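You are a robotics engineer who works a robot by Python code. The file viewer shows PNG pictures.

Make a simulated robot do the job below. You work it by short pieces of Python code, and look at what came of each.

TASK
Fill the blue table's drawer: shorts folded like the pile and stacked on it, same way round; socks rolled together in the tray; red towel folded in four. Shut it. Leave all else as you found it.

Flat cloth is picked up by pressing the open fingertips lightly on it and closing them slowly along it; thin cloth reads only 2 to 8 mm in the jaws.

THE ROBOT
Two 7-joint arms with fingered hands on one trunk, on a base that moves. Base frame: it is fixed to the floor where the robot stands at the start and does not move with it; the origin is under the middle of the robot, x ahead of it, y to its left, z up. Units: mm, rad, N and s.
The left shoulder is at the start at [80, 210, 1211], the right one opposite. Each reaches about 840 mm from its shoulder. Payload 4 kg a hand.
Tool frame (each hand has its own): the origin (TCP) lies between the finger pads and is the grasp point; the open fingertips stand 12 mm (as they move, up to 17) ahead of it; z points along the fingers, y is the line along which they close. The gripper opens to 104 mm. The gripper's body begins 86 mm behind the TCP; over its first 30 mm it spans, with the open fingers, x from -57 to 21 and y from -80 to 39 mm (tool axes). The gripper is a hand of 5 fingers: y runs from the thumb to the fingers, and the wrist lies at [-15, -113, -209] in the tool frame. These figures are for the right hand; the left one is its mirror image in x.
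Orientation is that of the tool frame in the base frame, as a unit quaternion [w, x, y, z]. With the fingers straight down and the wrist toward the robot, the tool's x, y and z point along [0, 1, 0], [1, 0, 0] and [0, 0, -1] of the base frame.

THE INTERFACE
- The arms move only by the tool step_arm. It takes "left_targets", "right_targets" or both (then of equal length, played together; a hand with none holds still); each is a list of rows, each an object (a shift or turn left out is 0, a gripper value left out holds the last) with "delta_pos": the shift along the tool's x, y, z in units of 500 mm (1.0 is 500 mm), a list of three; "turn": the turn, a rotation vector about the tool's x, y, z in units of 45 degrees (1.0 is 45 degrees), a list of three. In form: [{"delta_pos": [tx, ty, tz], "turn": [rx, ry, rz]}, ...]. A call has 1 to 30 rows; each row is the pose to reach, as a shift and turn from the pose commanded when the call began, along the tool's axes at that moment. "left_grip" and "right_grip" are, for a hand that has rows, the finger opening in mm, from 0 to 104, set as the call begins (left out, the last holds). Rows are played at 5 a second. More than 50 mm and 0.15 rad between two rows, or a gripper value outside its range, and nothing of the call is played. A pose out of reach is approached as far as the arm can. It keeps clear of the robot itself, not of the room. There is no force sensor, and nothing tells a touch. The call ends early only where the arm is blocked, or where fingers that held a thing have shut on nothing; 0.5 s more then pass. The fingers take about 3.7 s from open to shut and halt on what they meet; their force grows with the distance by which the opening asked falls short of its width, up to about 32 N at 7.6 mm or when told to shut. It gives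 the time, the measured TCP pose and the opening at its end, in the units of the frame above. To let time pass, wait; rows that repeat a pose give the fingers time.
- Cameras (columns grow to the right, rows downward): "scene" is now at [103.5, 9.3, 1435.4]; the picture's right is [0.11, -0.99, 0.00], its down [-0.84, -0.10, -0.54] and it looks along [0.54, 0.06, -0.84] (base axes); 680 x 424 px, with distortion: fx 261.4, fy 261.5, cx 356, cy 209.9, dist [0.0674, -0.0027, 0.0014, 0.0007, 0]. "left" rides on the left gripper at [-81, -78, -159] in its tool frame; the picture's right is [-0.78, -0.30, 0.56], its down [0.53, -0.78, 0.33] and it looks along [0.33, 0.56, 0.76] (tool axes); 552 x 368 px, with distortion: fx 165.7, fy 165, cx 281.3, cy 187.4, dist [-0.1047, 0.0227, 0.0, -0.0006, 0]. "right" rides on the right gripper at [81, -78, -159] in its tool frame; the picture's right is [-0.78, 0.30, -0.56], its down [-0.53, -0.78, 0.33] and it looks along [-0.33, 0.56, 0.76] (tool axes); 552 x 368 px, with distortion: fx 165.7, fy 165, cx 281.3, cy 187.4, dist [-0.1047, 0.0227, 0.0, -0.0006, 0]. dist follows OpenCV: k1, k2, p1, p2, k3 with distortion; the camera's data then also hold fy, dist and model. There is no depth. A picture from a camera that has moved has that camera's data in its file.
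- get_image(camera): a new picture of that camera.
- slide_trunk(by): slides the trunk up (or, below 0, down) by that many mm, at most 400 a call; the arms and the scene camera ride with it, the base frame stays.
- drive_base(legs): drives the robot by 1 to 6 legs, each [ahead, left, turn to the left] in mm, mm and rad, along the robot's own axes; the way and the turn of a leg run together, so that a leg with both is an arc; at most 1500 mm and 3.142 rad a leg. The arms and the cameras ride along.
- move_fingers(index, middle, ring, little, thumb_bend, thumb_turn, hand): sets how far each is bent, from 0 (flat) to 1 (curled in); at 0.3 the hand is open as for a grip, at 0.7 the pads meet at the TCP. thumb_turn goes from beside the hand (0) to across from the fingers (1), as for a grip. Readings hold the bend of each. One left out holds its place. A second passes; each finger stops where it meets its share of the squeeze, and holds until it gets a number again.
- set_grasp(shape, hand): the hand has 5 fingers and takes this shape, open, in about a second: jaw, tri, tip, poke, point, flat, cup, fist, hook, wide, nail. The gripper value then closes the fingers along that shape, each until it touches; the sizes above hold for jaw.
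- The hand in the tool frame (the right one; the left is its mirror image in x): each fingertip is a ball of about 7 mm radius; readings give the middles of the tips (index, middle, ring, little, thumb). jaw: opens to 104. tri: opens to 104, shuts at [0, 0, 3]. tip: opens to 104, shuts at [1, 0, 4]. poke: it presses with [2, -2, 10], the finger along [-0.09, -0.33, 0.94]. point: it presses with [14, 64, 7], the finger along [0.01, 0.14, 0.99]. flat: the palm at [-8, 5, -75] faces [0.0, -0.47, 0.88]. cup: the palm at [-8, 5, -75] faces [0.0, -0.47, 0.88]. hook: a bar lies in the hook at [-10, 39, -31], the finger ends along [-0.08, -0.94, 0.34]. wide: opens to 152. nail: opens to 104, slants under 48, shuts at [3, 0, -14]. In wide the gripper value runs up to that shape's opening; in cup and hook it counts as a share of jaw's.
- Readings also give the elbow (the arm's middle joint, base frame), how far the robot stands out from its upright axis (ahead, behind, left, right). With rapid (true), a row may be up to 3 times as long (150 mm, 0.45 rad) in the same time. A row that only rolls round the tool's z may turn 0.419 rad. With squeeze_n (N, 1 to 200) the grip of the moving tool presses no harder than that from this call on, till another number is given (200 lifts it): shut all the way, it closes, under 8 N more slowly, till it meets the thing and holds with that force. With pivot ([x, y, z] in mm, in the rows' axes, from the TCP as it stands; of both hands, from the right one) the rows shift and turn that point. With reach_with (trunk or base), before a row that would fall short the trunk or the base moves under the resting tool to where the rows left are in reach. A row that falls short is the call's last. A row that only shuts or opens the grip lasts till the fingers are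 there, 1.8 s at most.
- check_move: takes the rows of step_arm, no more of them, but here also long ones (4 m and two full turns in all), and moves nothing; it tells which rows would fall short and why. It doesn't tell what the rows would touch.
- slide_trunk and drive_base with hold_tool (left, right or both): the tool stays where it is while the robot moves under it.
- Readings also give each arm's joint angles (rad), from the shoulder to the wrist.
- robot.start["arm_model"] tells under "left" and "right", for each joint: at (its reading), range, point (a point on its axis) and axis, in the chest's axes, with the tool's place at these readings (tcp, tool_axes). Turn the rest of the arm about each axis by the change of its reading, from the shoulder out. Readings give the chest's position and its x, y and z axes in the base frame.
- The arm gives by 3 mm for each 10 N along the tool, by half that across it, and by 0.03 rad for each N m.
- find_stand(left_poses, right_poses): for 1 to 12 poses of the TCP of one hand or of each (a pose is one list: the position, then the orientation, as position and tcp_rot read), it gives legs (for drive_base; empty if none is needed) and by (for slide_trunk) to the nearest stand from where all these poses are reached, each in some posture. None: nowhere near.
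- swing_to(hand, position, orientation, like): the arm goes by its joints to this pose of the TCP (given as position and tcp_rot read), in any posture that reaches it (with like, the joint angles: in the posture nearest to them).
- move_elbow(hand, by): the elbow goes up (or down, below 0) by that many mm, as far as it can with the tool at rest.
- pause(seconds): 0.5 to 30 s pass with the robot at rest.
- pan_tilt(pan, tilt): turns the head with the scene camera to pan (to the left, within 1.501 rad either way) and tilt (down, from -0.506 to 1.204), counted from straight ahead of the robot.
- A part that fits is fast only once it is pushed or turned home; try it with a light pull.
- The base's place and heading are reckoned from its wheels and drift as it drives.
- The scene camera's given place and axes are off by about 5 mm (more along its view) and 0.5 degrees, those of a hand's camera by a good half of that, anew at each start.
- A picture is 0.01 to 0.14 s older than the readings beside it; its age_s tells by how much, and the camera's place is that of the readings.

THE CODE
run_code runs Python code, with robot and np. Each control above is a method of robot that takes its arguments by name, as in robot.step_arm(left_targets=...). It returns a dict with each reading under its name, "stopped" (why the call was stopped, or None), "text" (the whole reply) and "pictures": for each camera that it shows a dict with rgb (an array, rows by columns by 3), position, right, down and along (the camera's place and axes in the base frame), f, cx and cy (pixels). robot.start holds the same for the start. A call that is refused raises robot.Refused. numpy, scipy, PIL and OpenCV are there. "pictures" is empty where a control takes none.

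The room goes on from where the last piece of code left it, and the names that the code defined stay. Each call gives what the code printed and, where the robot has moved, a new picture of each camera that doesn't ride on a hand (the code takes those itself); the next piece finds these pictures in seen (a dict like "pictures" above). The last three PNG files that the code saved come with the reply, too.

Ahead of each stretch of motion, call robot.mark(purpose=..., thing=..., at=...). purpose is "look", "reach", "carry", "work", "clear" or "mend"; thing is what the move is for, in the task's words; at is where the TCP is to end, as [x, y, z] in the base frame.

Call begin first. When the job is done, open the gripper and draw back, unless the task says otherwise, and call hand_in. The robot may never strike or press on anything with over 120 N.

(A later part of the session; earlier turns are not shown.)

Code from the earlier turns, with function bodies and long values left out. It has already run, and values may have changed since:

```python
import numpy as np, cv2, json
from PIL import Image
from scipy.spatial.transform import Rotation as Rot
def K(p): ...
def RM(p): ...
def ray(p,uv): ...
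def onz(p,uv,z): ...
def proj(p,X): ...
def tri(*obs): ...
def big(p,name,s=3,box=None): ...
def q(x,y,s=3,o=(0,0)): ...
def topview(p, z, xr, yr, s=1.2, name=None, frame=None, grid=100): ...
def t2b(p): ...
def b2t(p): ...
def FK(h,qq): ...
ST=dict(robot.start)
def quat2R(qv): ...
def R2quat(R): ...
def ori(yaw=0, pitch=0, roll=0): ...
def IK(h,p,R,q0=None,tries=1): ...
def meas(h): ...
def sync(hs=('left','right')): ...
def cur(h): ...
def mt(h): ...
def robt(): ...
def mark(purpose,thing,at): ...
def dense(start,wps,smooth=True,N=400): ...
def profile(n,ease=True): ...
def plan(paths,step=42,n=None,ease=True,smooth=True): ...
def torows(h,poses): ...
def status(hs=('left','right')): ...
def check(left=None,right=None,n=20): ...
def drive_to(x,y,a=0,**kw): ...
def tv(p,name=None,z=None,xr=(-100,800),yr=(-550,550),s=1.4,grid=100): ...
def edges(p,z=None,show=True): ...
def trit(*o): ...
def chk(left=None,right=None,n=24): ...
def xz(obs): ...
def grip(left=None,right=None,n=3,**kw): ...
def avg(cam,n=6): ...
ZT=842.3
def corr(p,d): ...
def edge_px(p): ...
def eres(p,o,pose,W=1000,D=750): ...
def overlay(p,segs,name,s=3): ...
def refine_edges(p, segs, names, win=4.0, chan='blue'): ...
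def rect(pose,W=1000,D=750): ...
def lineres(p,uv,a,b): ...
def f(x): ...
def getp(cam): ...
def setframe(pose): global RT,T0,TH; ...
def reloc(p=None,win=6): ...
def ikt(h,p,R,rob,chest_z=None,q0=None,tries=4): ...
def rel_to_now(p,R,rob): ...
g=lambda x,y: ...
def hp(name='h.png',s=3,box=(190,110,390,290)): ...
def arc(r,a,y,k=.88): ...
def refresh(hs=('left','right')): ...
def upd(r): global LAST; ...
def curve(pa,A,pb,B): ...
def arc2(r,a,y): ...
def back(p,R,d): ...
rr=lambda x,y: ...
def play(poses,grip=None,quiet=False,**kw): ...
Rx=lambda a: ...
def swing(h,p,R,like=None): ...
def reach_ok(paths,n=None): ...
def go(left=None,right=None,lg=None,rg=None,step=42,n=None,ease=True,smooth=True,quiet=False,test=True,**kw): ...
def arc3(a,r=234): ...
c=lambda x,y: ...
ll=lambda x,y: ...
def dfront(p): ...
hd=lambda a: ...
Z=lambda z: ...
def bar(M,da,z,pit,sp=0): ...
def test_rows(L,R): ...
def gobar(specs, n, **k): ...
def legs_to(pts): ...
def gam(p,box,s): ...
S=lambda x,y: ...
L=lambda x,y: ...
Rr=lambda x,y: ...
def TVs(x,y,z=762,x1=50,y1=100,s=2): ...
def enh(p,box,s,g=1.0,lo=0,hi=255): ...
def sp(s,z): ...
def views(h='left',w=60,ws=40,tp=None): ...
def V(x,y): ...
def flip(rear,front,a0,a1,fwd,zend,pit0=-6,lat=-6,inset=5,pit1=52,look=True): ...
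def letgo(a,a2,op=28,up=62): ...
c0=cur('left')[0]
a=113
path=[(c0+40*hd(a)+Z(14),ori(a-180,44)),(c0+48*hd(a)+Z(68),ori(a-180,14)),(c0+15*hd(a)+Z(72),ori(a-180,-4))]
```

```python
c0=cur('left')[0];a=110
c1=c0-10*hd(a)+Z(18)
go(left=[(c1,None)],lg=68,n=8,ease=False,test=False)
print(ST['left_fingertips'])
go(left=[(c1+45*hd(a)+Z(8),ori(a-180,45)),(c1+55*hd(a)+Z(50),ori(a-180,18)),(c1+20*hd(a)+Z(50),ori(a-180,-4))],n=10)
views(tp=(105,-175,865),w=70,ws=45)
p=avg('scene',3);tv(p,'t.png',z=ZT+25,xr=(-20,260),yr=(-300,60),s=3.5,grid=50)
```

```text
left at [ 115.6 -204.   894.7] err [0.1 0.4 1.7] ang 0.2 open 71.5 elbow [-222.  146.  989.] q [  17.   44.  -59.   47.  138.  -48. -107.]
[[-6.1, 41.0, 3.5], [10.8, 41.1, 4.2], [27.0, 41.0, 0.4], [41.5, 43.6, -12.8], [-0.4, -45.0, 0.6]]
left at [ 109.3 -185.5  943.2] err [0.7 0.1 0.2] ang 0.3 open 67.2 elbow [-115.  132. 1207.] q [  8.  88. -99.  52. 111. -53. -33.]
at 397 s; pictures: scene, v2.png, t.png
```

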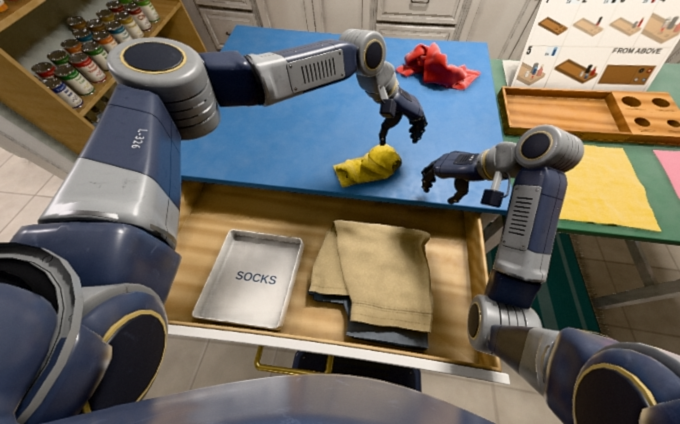

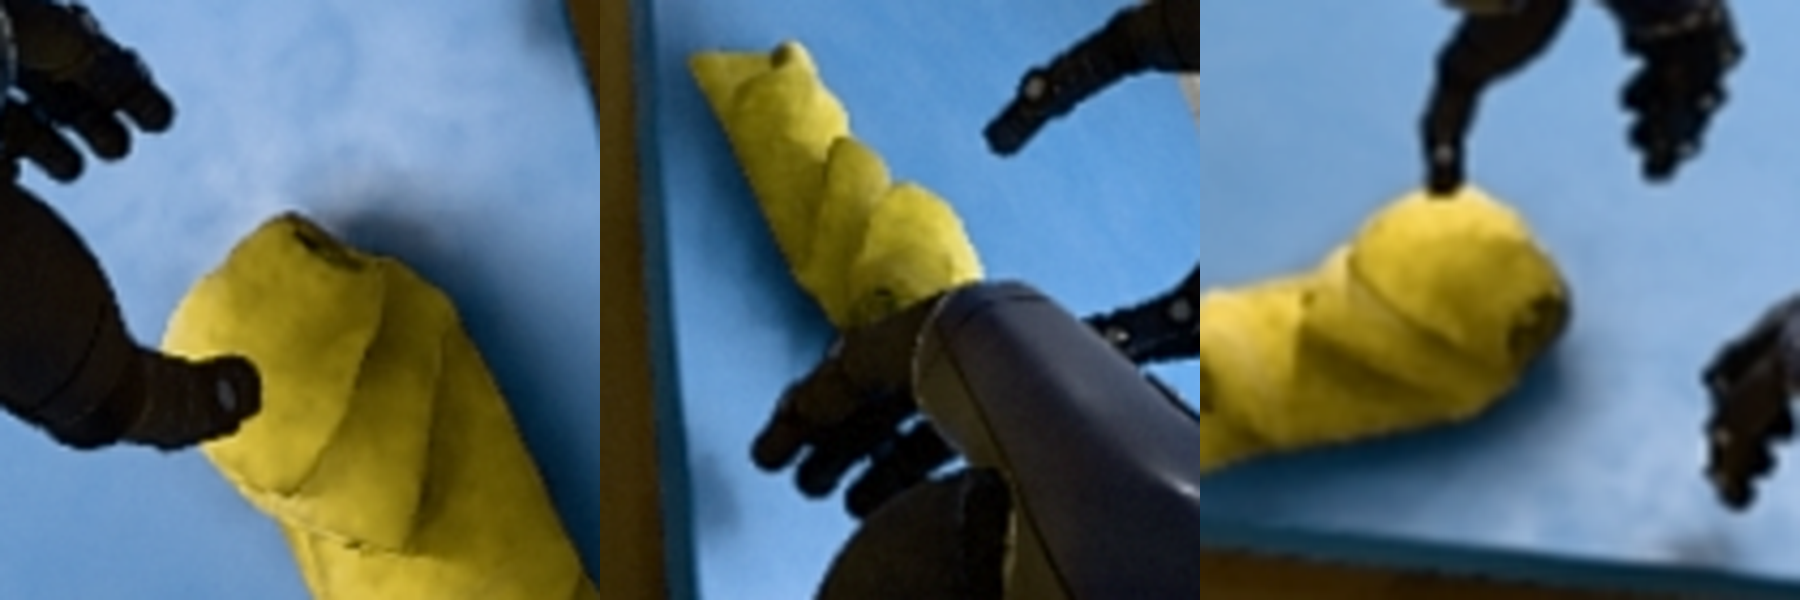

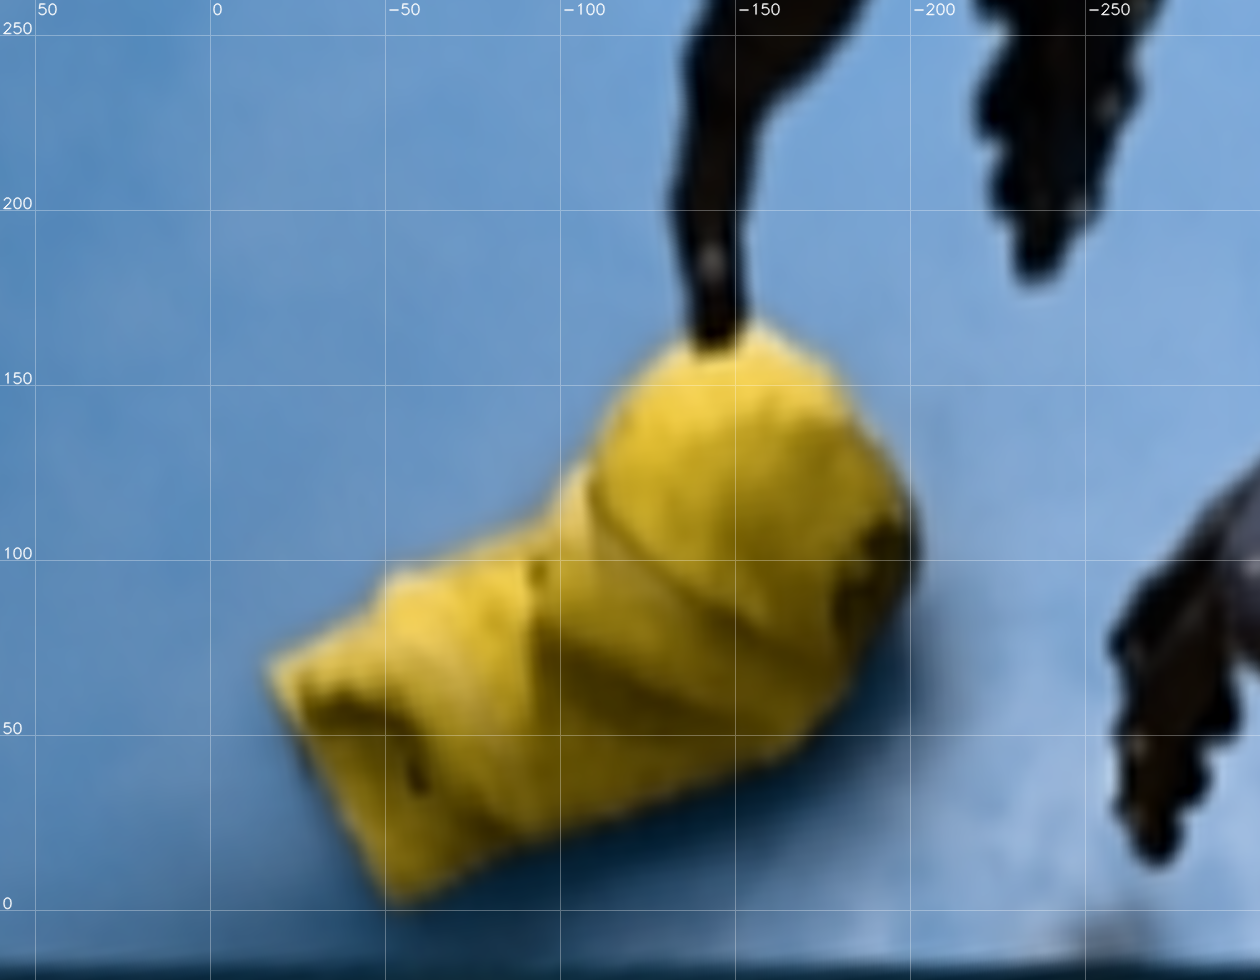

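```python
pl=avg('left',8);pr=avg('right',8);ps=avg('scene',8)
Image.fromarray(np.hstack([enh(pl,(270,160,390,300),7,1,30,220),enh(pr,(170,50,290,190),7,1,30,220)])).save('h.png')
Image.fromarray(enh(ps,(322,132,412,197),14,1,30,240)).save('s.png')
```

```text
at 397 s; pictures: h.png, s.png
```

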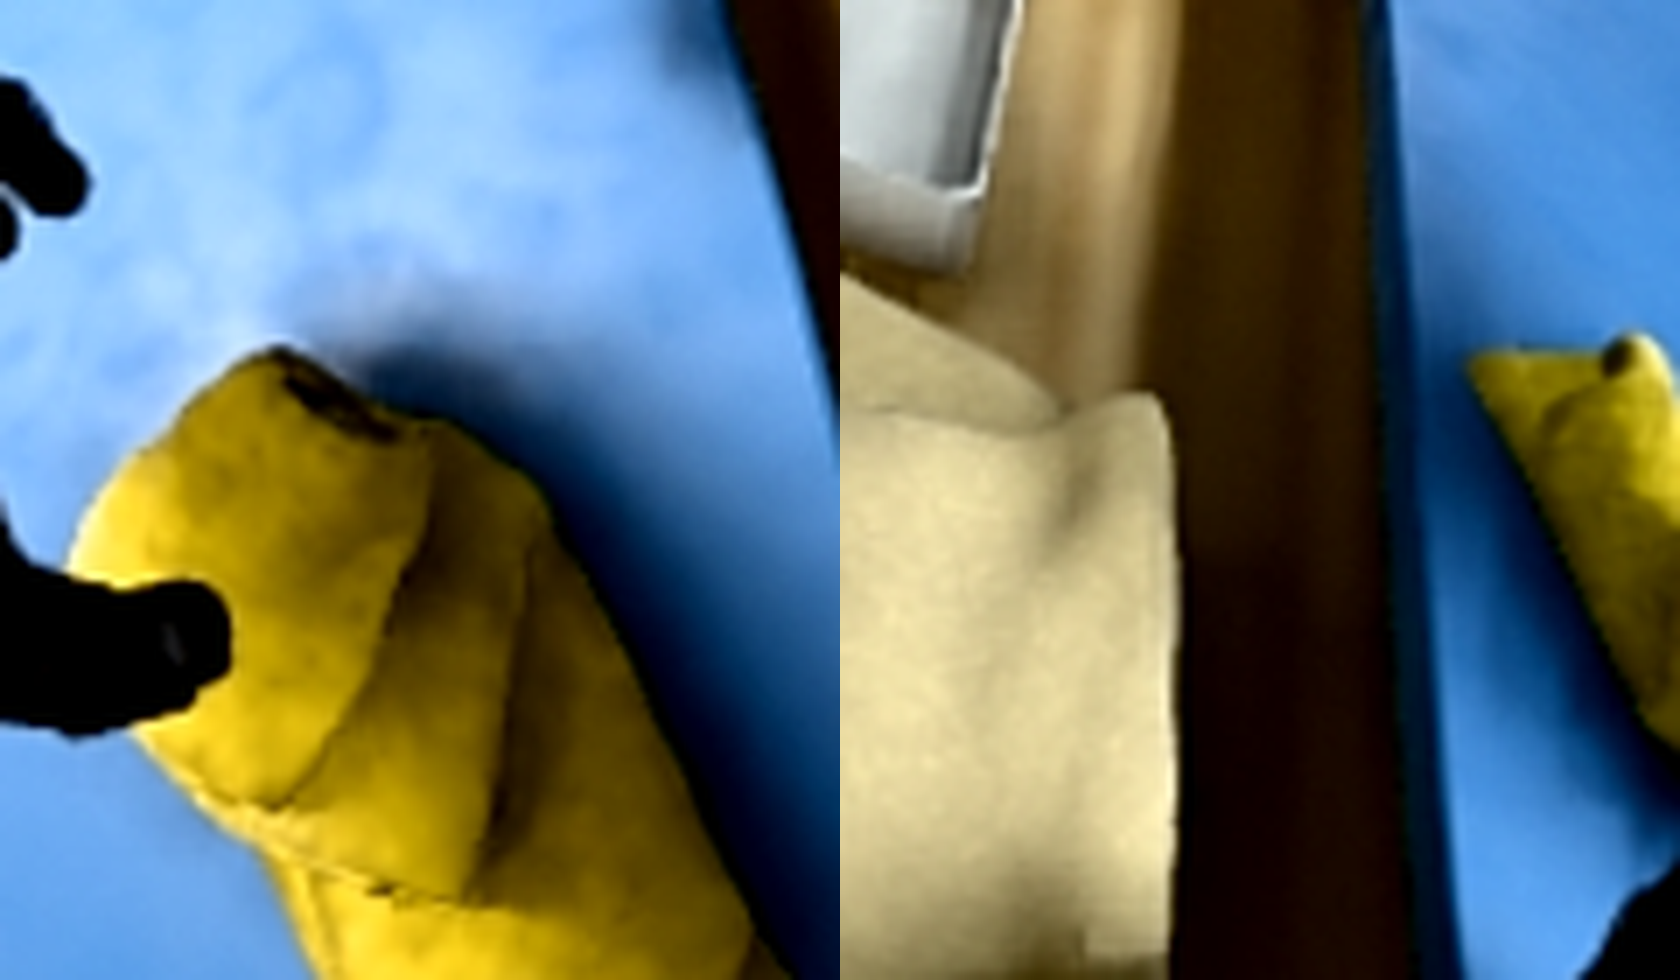

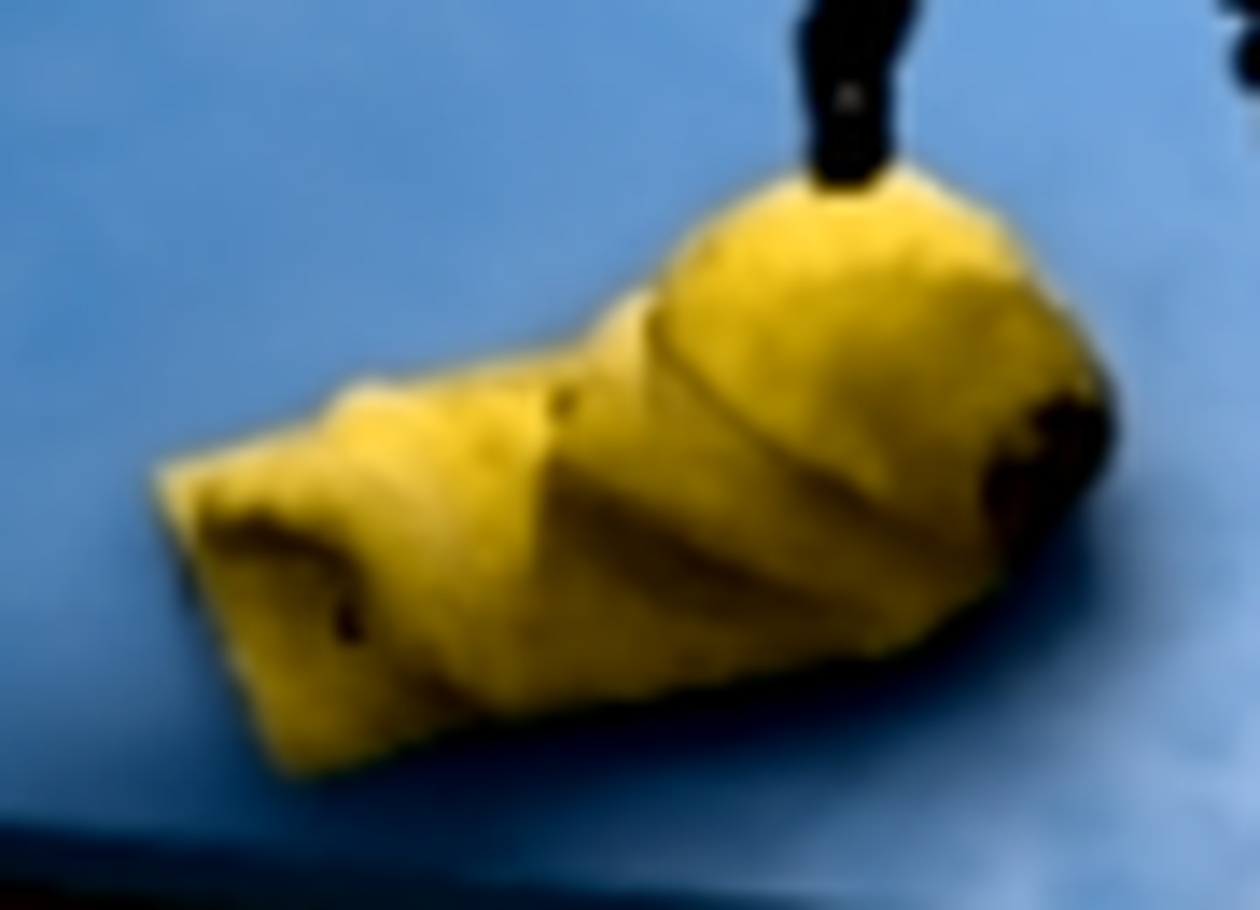

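```python
S=lambda x,y:(ps,q(x,y,14,(322,132))); L=lambda x,y:(pl,q(x,y,7,(270,160)))
print('near end centre',trit(S(1050,470),L(335,400)))
print('near end rear',trit(S(1112,410),L(275,348)))
print('near end front',trit(S(990,510),L(400,440)))
print('front far',trit(S(655,320),L(280,805)))
print('pleat far',trit(S(550,445),L(465,900)))
print('pleat near',trit(S(890,640),L(540,510)))
print('far rear',trit(S(900,165),L(70,570)))
print('cuff',b2t(onz(*S(160,475),845)),b2t(onz(*S(290,775),845)))
Image.fromarray(enh(pr,(250,90,350,200),9,1,30,220)).save('h.png')
```

```text
near end centre (array([  95. , -192.6,  864.2]), [1.7, 1.7])
near end rear (array([ 102.7, -203.3,  875.3]), [2.3, 2.3])
near end front (array([  81.1, -181.5,  867.2]), [1.9, 1.9])
front far (array([ 113.6, -111.8,  874. ]), [1.9, 1.9])
pleat far (array([ 78.7, -95.4, 874.5]), [2.4, 2.4])
pleat near (array([  58.3, -165.2,  852.2]), [1.9, 1.9])
far rear (array([ 152.9, -158.7,  883.5]), [3.7, 3.7])
cuff [ 86.1 -12.4 845. ] [ 16.4 -50.1 845. ]
at 397 s; pictures: h.png
```

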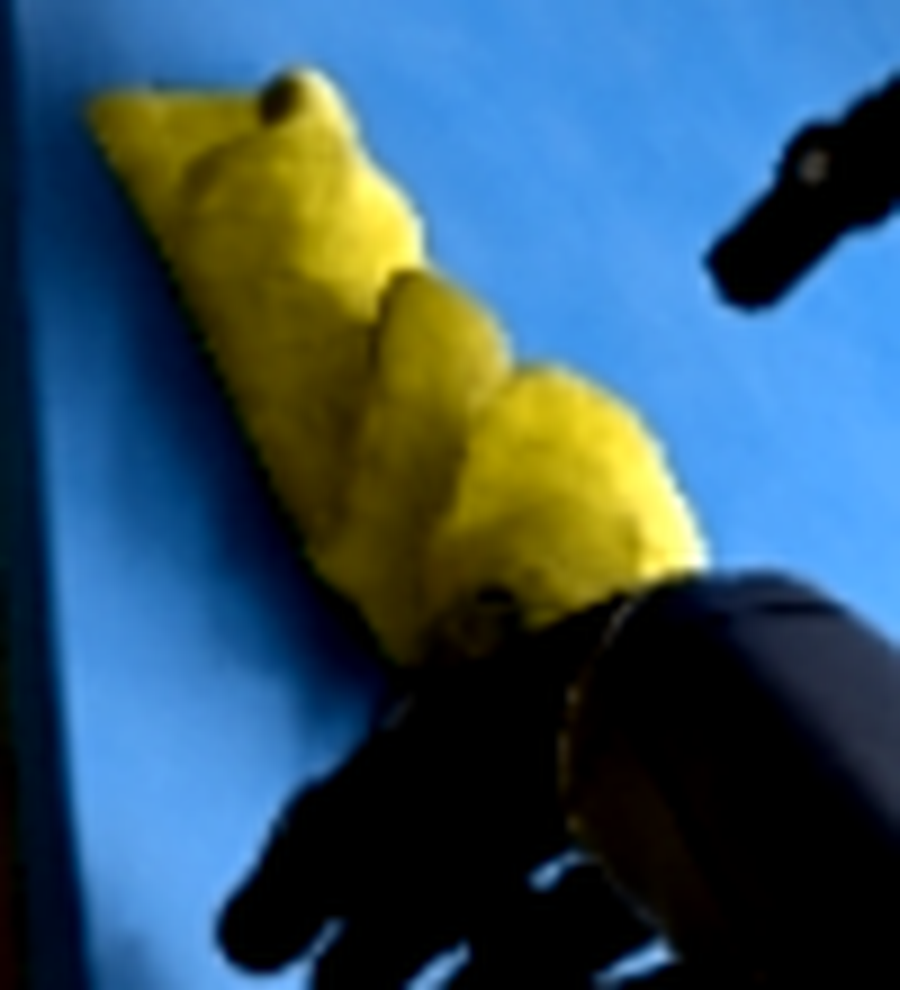

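```python
C=np.array([114.,-164,0])-3*hd(56);d=hd(146)
o=C-5*d
go(left=[(o+Z(915),ori(-34,-12)),(o+Z(863),ori(-34,-12))],lg=64,n=8)
go(left=[(C+Z(859),None)],lg=14,n=9,ease=False,test=False)
views(w=70,ws=45);print(ST['left_fingertips'])
go(left=[(C+Z(895)+[8,-12,0],ori(-42,0)),((150,-225,905),ori(-62,18)),((172,-262,880),ori(-66,32))],n=13)
views(w=70,ws=45);print(ST['left_fingertips'])
p=avg('scene',2);tv(p,'t.png',z=ZT+15,xr=(-20,300),yr=(-360,40),s=3,grid=50)
```

```text
left at [ 116.7 -168.9  863. ] err [0.2 0.4 0. ] ang 0.3 open 62.8 elbow [-108.   94. 1214.] q [   1.   89. -118.   52.   99.  -43.   18.]
left at [ 112.7 -167.   859.7] err [ 0.4 -0.5  0.7] ang 0.3 open 8.5 elbow [-109.   97. 1214.] q [   1.   89. -118.   53.   98.  -43.   19.]
[[-5.6, 11.4, 4.8], [10.7, 10.4, 4.7], [27.6, 5.2, 0.7], [43.5, 6.0, -12.1], [-0.7, -17.2, 4.0]]
left at [ 172.6 -261.8  879.8] err [ 0.6  0.2 -0.2] ang 0.2 open 8.2 elbow [-152.   88. 1056.] q [ -0.  60. -64.  32. 125. -37. -84.]
[[-6.7, 11.0, 3.9], [10.7, 10.4, 4.7], [28.2, 4.1, -0.5], [43.2, 5.0, -11.9], [-0.7, -17.2, 4.0]]
at 405 s; pictures: scene, v0.png, v1.png, t.png
```

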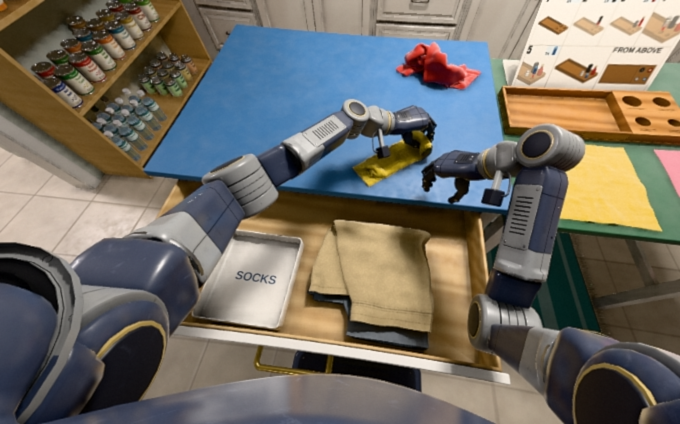

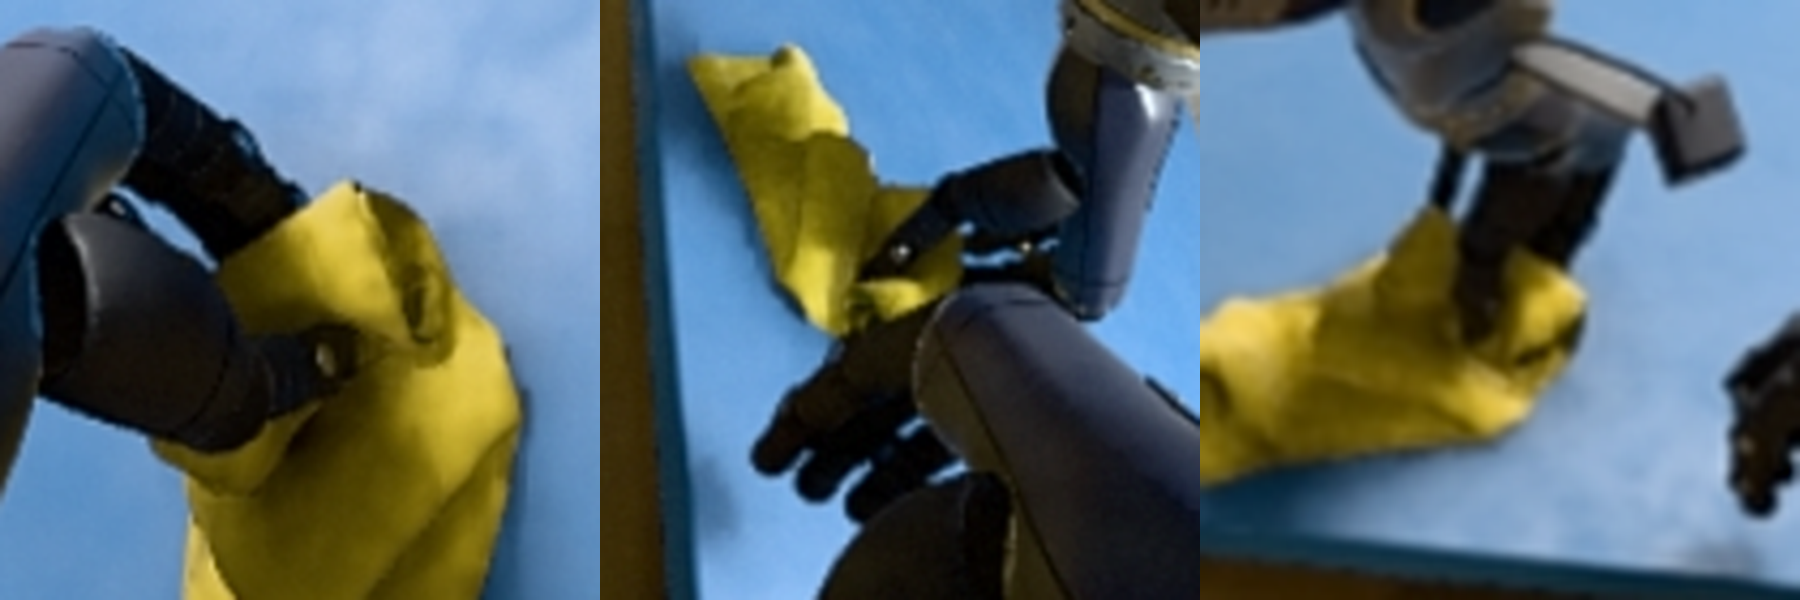

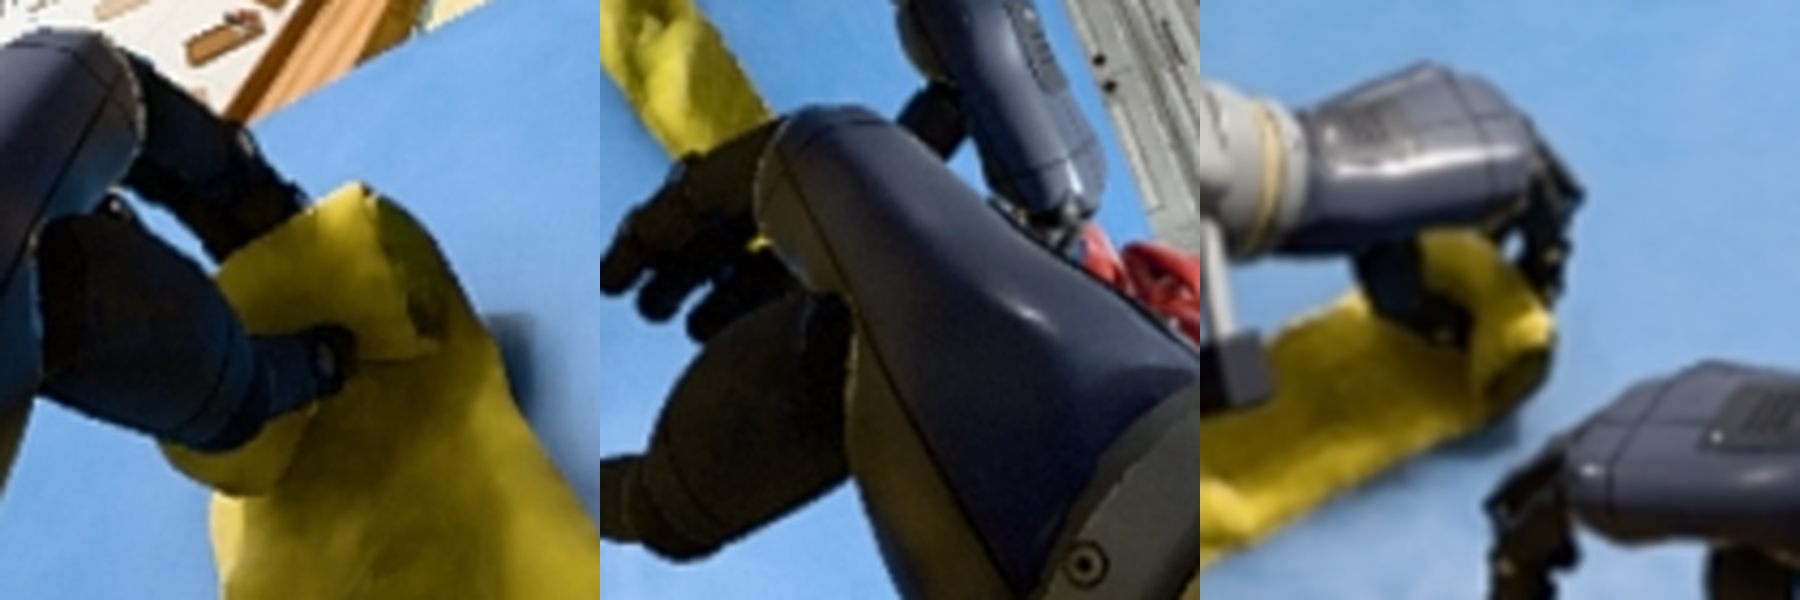

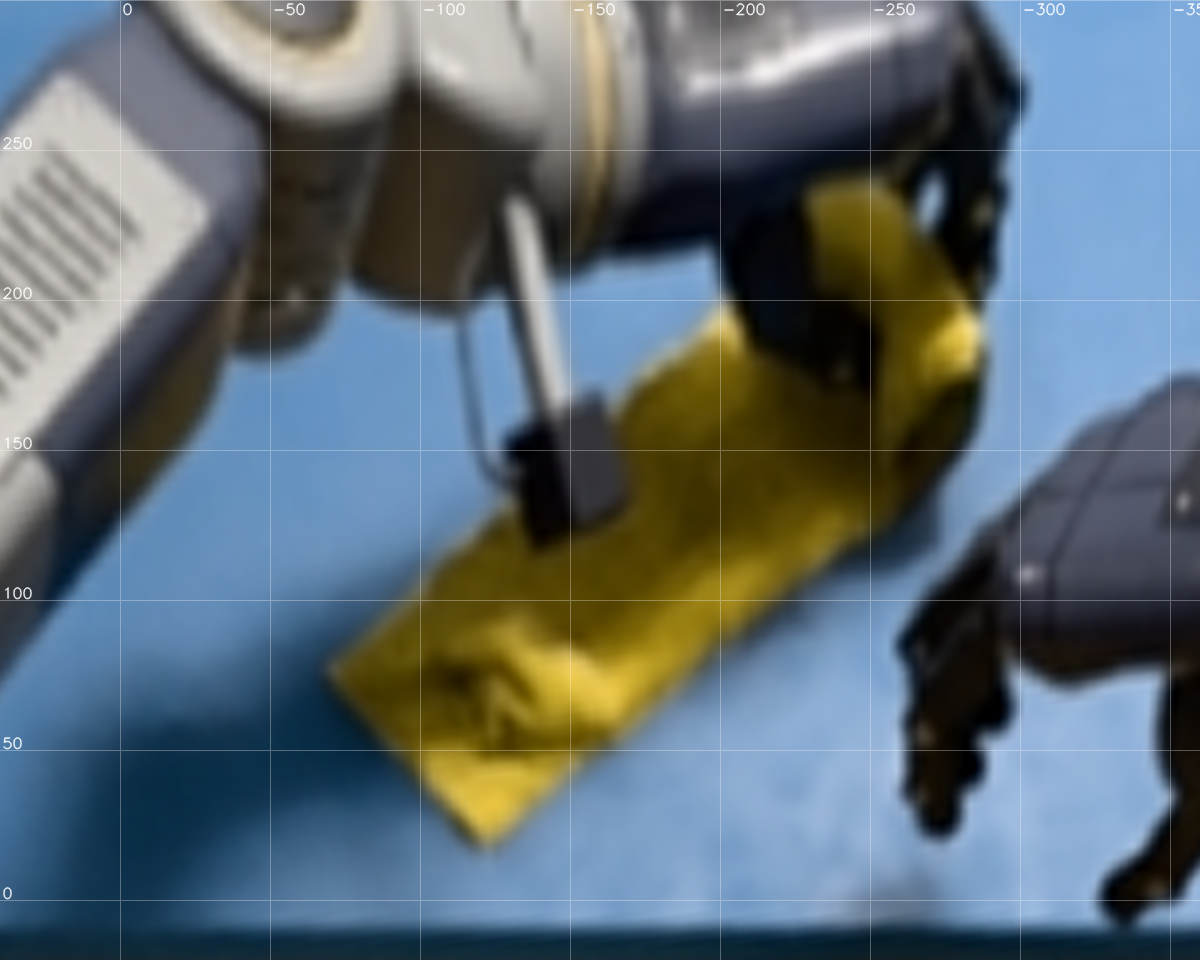

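```python
go(left=[((196,-308,875),ori(-58,35))],n=6)
c0=cur('left')[0];a=122
c1=c0-20*hd(a)+Z(15)
go(left=[(c1,None)],lg=62,n=9,ease=False,test=False)
print(ST['left_fingertips'])
go(left=[(c1+20*hd(a)+Z(28),ori(a-180,33)),(c1+25*hd(a)+Z(60),ori(-54,28))],n=6)
views(tp=(180,-290,865),w=70,ws=45)
p=avg('scene',3);tv(p,'t.png',z=ZT+20,xr=(-20,320),yr=(-400,0),s=3,grid=50)
```

```text
left at [ 195.9 -307.4  875.2] err [-0.1  0.6  0.2] ang 0.4 open 8.2 elbow [-156.   37. 1052.] q [-12.  60. -54.  22. 129. -27. -91.]
left at [ 207.3 -324.7  890.1] err [0.7 0.3 0.1] ang 0.3 open 61.0 elbow [-149.   10. 1071.] q [-17.  64. -51.  14. 130. -29. -93.]
[[-6.0, 38.3, 3.8], [11.2, 37.2, 3.1], [27.3, 39.3, -0.2], [42.8, 40.8, -11.3], [0.4, -39.3, 2.7]]
left at [ 193.8 -302.3  950.3] err [0.4 1.5 0.3] ang 0.3 open 61.0 elbow [-118.   83. 1137.] q [ -2.  76. -90.  41. 114. -17. -38.]
at 412 s; pictures: scene, v2.png, t.png
```

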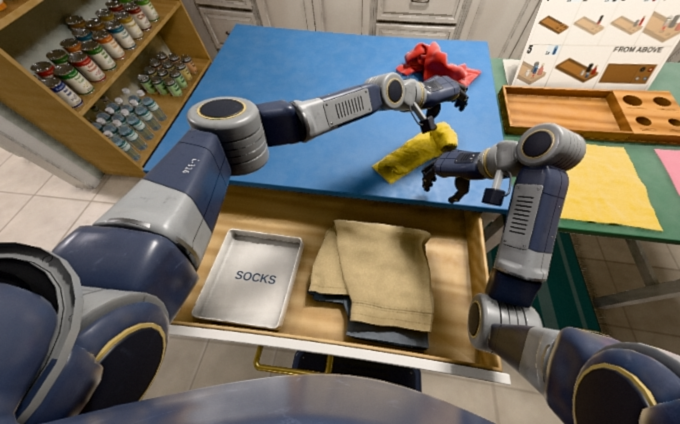

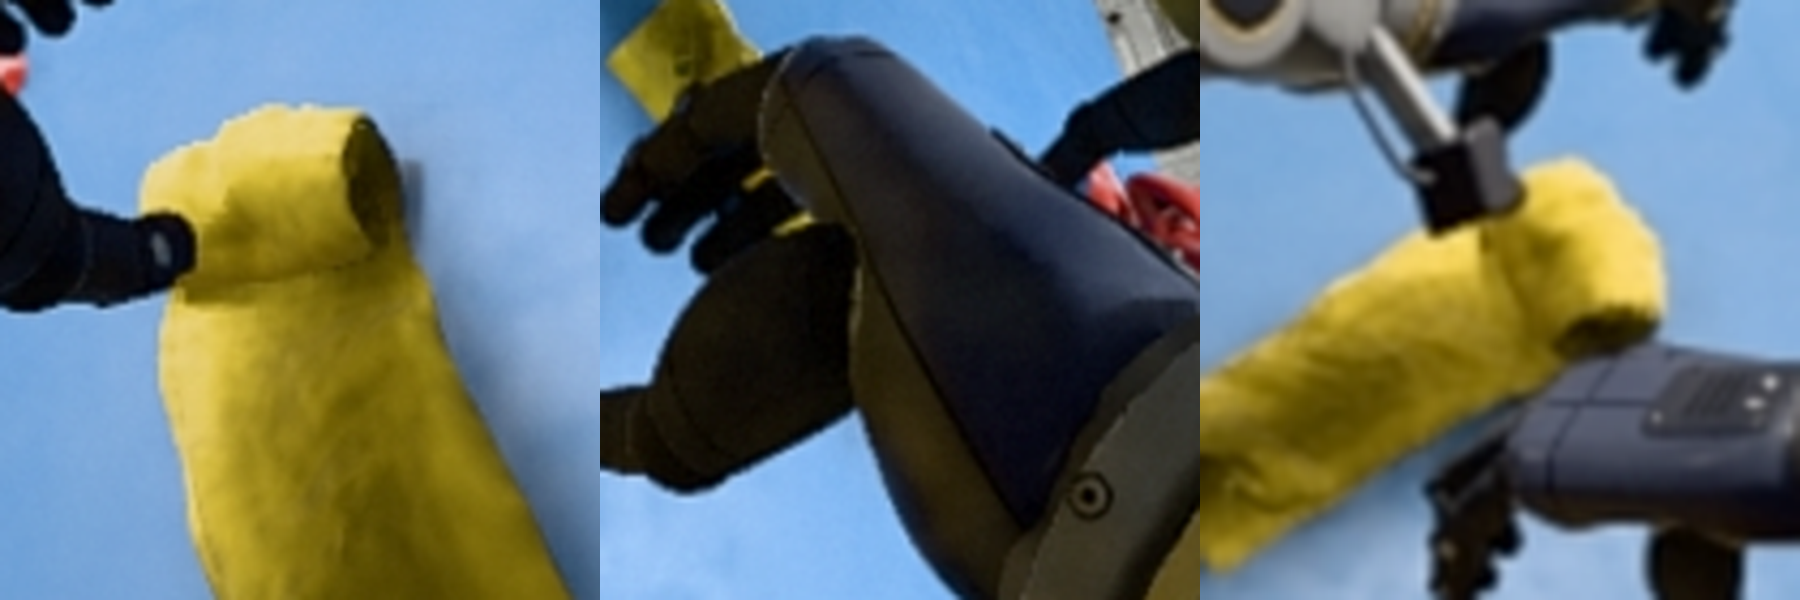

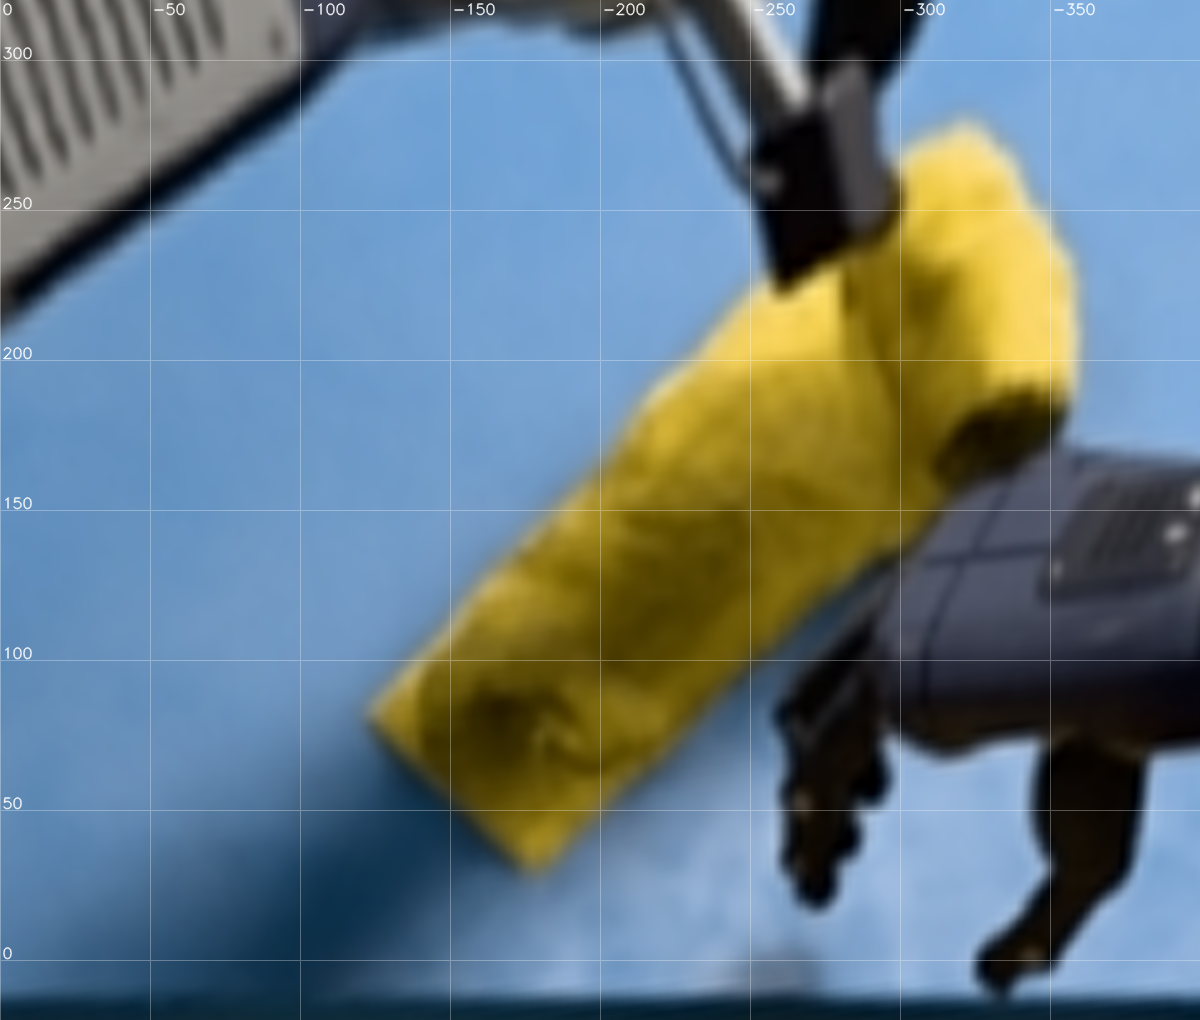

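```python
mark('work','socks',(60,-150,825))
r=upd(robot.set_grasp(shape='flat',hand='left'))
ft=np.array(ST['left_fingertips']);print(ft,ST['left_bend'])
for th in (20,24,28):
    t=np.radians(th);f=lambda y,z:(round(y*np.cos(t)+z*np.sin(t)),round(y*np.sin(t)-z*np.cos(t)))
    print(th,[f(a[1],a[2]) for a in ft],'palm',f(5,-75),'body',f(-52,-86),f(-52,-129),'cam',f(-78,-159),'wrist',f(-113,-209))
pl=avg('left',2);ps=avg('scene',2);pr=avg('right',2)
big(pl,'l.png',2);big(pr,'r.png',4,(280,40,552,260));big(ps,'s.png',6,(330,50,510,200))
```

```text
[[-10.8  91.1 -19.4]
 [ 11.  100.2 -12.6]
 [ 32.2  95.  -20.6]
 [ 53.   72.4 -30.8]
 [-43.5  53.8 -44.9]] [0.05, 0.05, 0.03, 0.07, 0.72, 0.24]
20 [(79, 49), (90, 46), (82, 52), (57, 54), (35, 61)] palm (-21, 72) body (-78, 63) (-93, 103) cam (-128, 123) wrist (-178, 158)
24 [(75, 55), (86, 52), (78, 57), (54, 58), (31, 63)] palm (-26, 71) body (-82, 57) (-100, 97) cam (-136, 114) wrist (-188, 145)
28 [(71, 60), (83, 58), (74, 63), (49, 61), (26, 65)] palm (-31, 69) body (-86, 52) (-106, 89) cam (-144, 104) wrist (-198, 131)
at 413 s; pictures: scene, l.png, r.png, s.png
```

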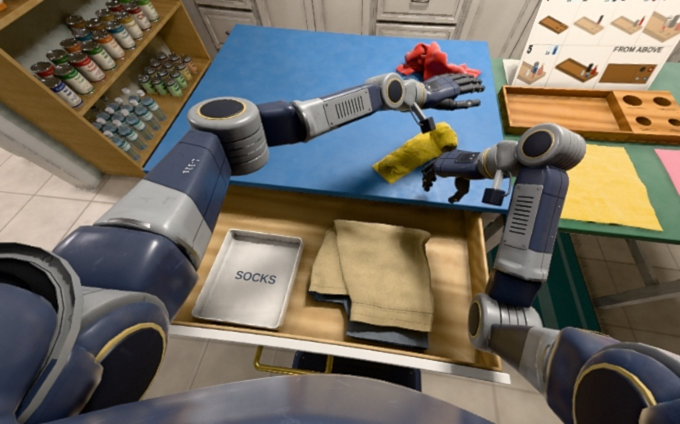

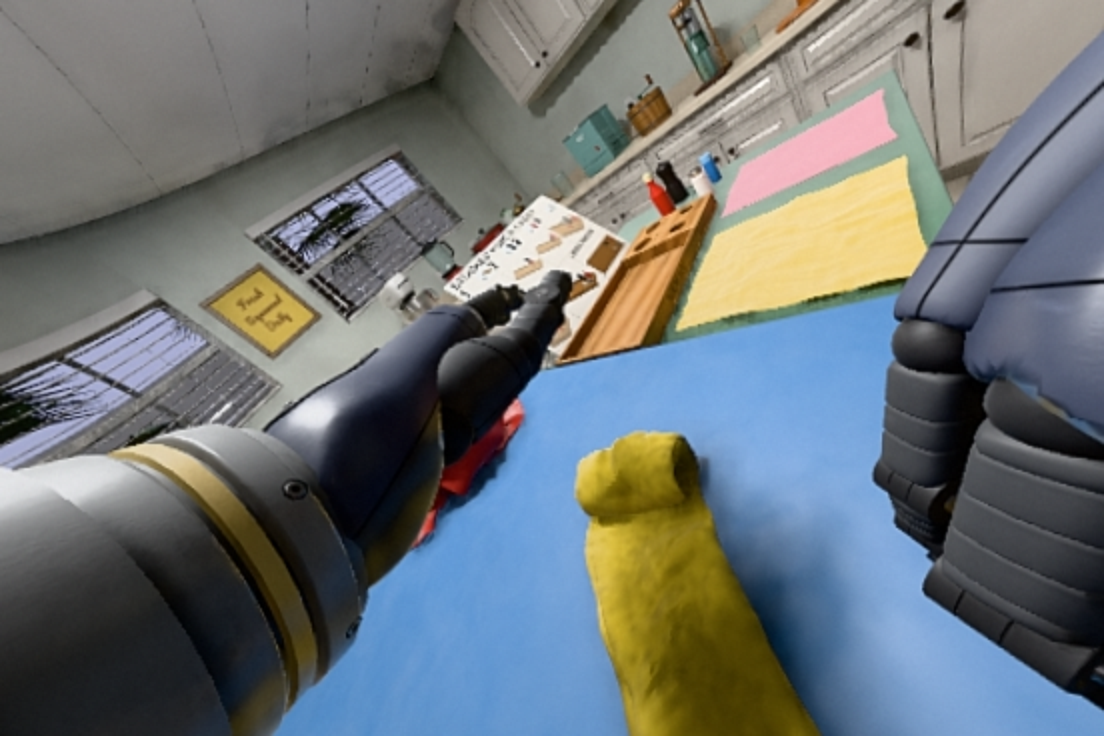

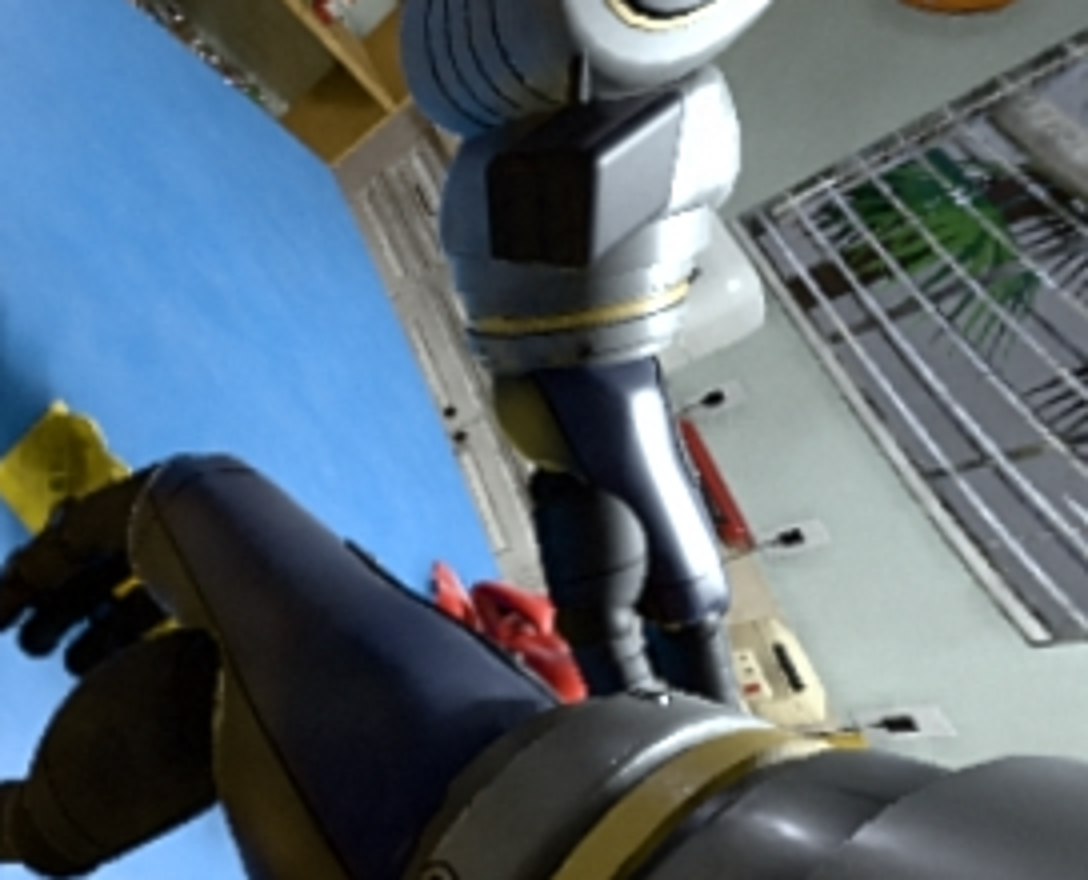

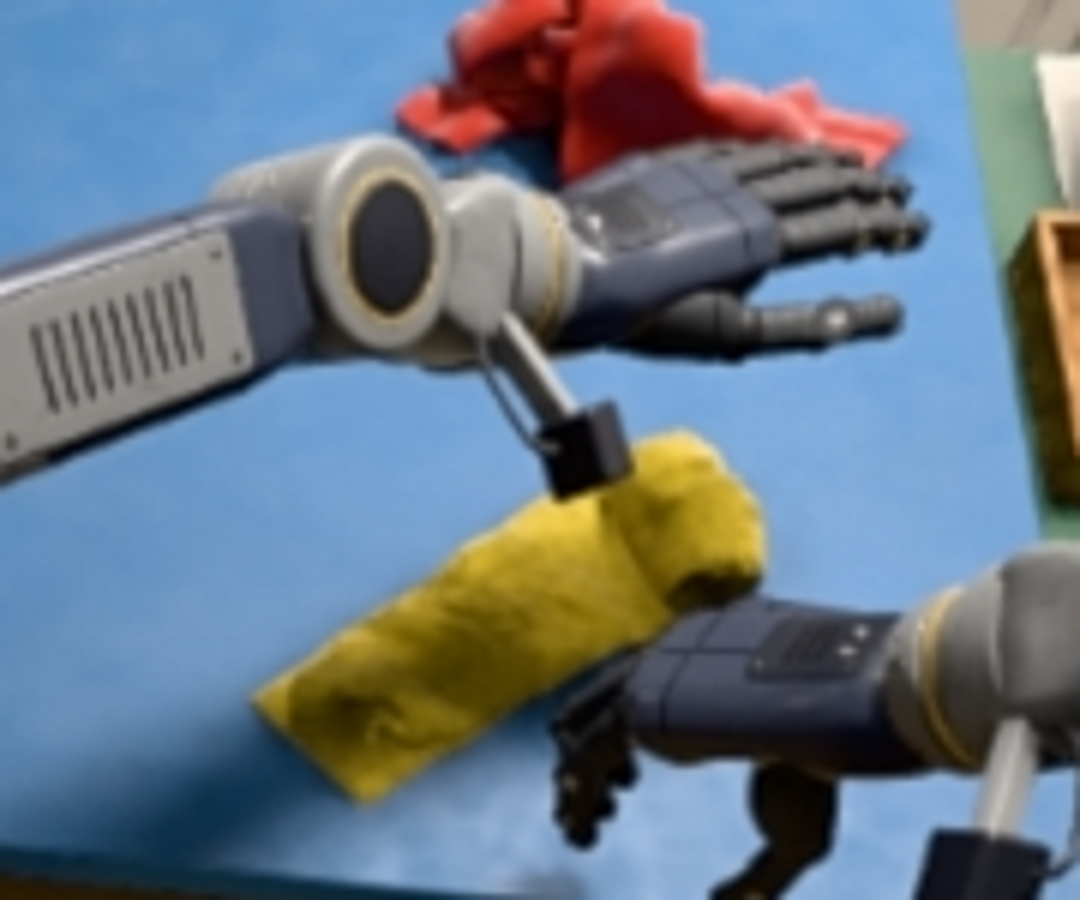

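```python
def stroke(C,a0,a1,S,Lsteer,h0,h1,f0=-15,lat=20,pit=32,n=14):
    C=np.r_[C,0.];a=a0;psi=a0-180-(a1-a0)/2
    T=C-f0*hd(psi)-lat*hd(psi+90);out=[];m=n*10;ds=S/m
    def pose(T,psi,C,h):
        f=(C-T)@hd(psi);un=66-0.08*(f+35)
        return (T+Z(842.3+h-un),ori(psi,pit)),f,(C-T)@hd(psi+90)
    out.append(pose(T,psi,C,h0))
    for k in range(1,m+1):
        an=a0+(a1-a0)*min(1,k*ds/Lsteer);da=an-a
        T=C+Rot.from_euler('z',2*da,degrees=True).apply(T-C)+2*ds*hd(a);psi+=2*da;C=C+ds*hd(a);a=an
        if k%10==0: out.append(pose(T,psi,C,h0+(h1-h0)*k/m))
    print('roll ends at',C.round(),'contact f,lat',round(out[-1][1]),round(out[-1][2]))
    return [o[0] for o in out]
S=lambda x,y:(ps,q(x,y,6,(330,50))); L=lambda x,y:(pl,q(x,y,2))
print('near end top',trit(S(725,572),L(678,445)),'near end front',trit(S(672,605),L(690,495)))
st=stroke((206,-321),110,133,84,55,42,49)
go(left=[(st[0][0]+Z(45),st[0][1]),st[0]],right=[((-70,-420,930),ori(5,15))],n=9)
views(tp=(200,-315,865),w=70,ws=45)
play({'left':st[1:8]})
views(tp=(185,-285,865),w=70,ws=45)
```

```text
near end top (array([ 157.6, -330.8,  893.5]), [3.2, 3.2]) near end front (array([ 163. , -315.4,  860.7]), [0.7, 0.7])
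roll ends at [ 158. -253.    0.] contact f,lat 68 14
Traceback (most recent call last):
  File "code143", line 17, in <module>
    go(left=[(st[0][0]+Z(45),st[0][1]),st[0]],right=[((-70,-420,930),ori(5,15))],n=9)
    ~~^^^^^^^^^^^^^^^^^^^^^^^^^^^^^^^^^^^^^^^^^^^^^^^^^^^^^^^^^^^^^^^^^^^^^^^^^^^^^^^
  File "code64", line 19, in go
    raise RuntimeError('not played: '+' | '.join(l for l in r['text'].split('\n') if 'fingertips' not in l)[:500])
RuntimeError: not played: left hand would fall short: row 4, 5, 6, 7, 8, 9 (row 4: joint 4 at its end (1 is at the shoulder); short by 4.0 mm and 0.017 rad; no clear posture reaches the last pose from here; it does with the base 100.0 mm ahead and 0.0 to the left and the trunk moved by -150.0; with reach_with the robot looks for a place from which the rows are in reach)
at 413 s; pictures: scene
```

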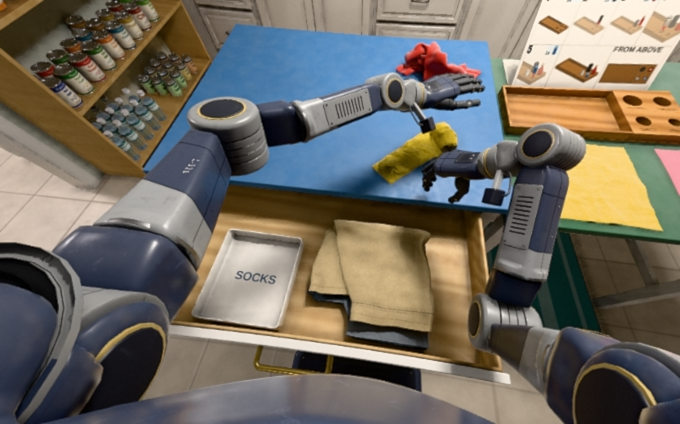

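```python
drive_to(-408,-165,np.radians(-10),hold_tool='left')
p=reloc(win=10);sync();status()
ps=avg('scene',3);tv(ps,'t.png',z=ZT+25,xr=(-20,320),yr=(-400,0),s=3,grid=50)
st=stroke((204,-321),110,133,84,55,42,49)
print(reach_ok({'left':[(st[0][0]+Z(45),st[0][1])]+st}))
```

```text
stopped None robot [-405.975, -164.674, -0.183]
reloc [2.2039, -3.1527, -0.0035] {'front': 52, 'right': 58, 'back': 60, 'left': 26} res 0.14
robot [-407.614, -162.942, -0.179]
left at [ 190.1 -302.9  950.5] err [0. 0. 0.] ang 0.0 open 0.0 elbow [ -10.   60. 1296.] q [  14.  103. -139.   81.  133.   19.  -12.]
right at [  25.  -403.   899.6] err [0. 0. 0.] ang 0.0 open 45.0 elbow [-273. -432.  930.] q [  14.   25.   -6.   98.   38. -103.  -52.]
roll ends at [ 156. -253.    0.] contact f,lat 68 14
True
at 415 s; pictures: scene, t.png
```

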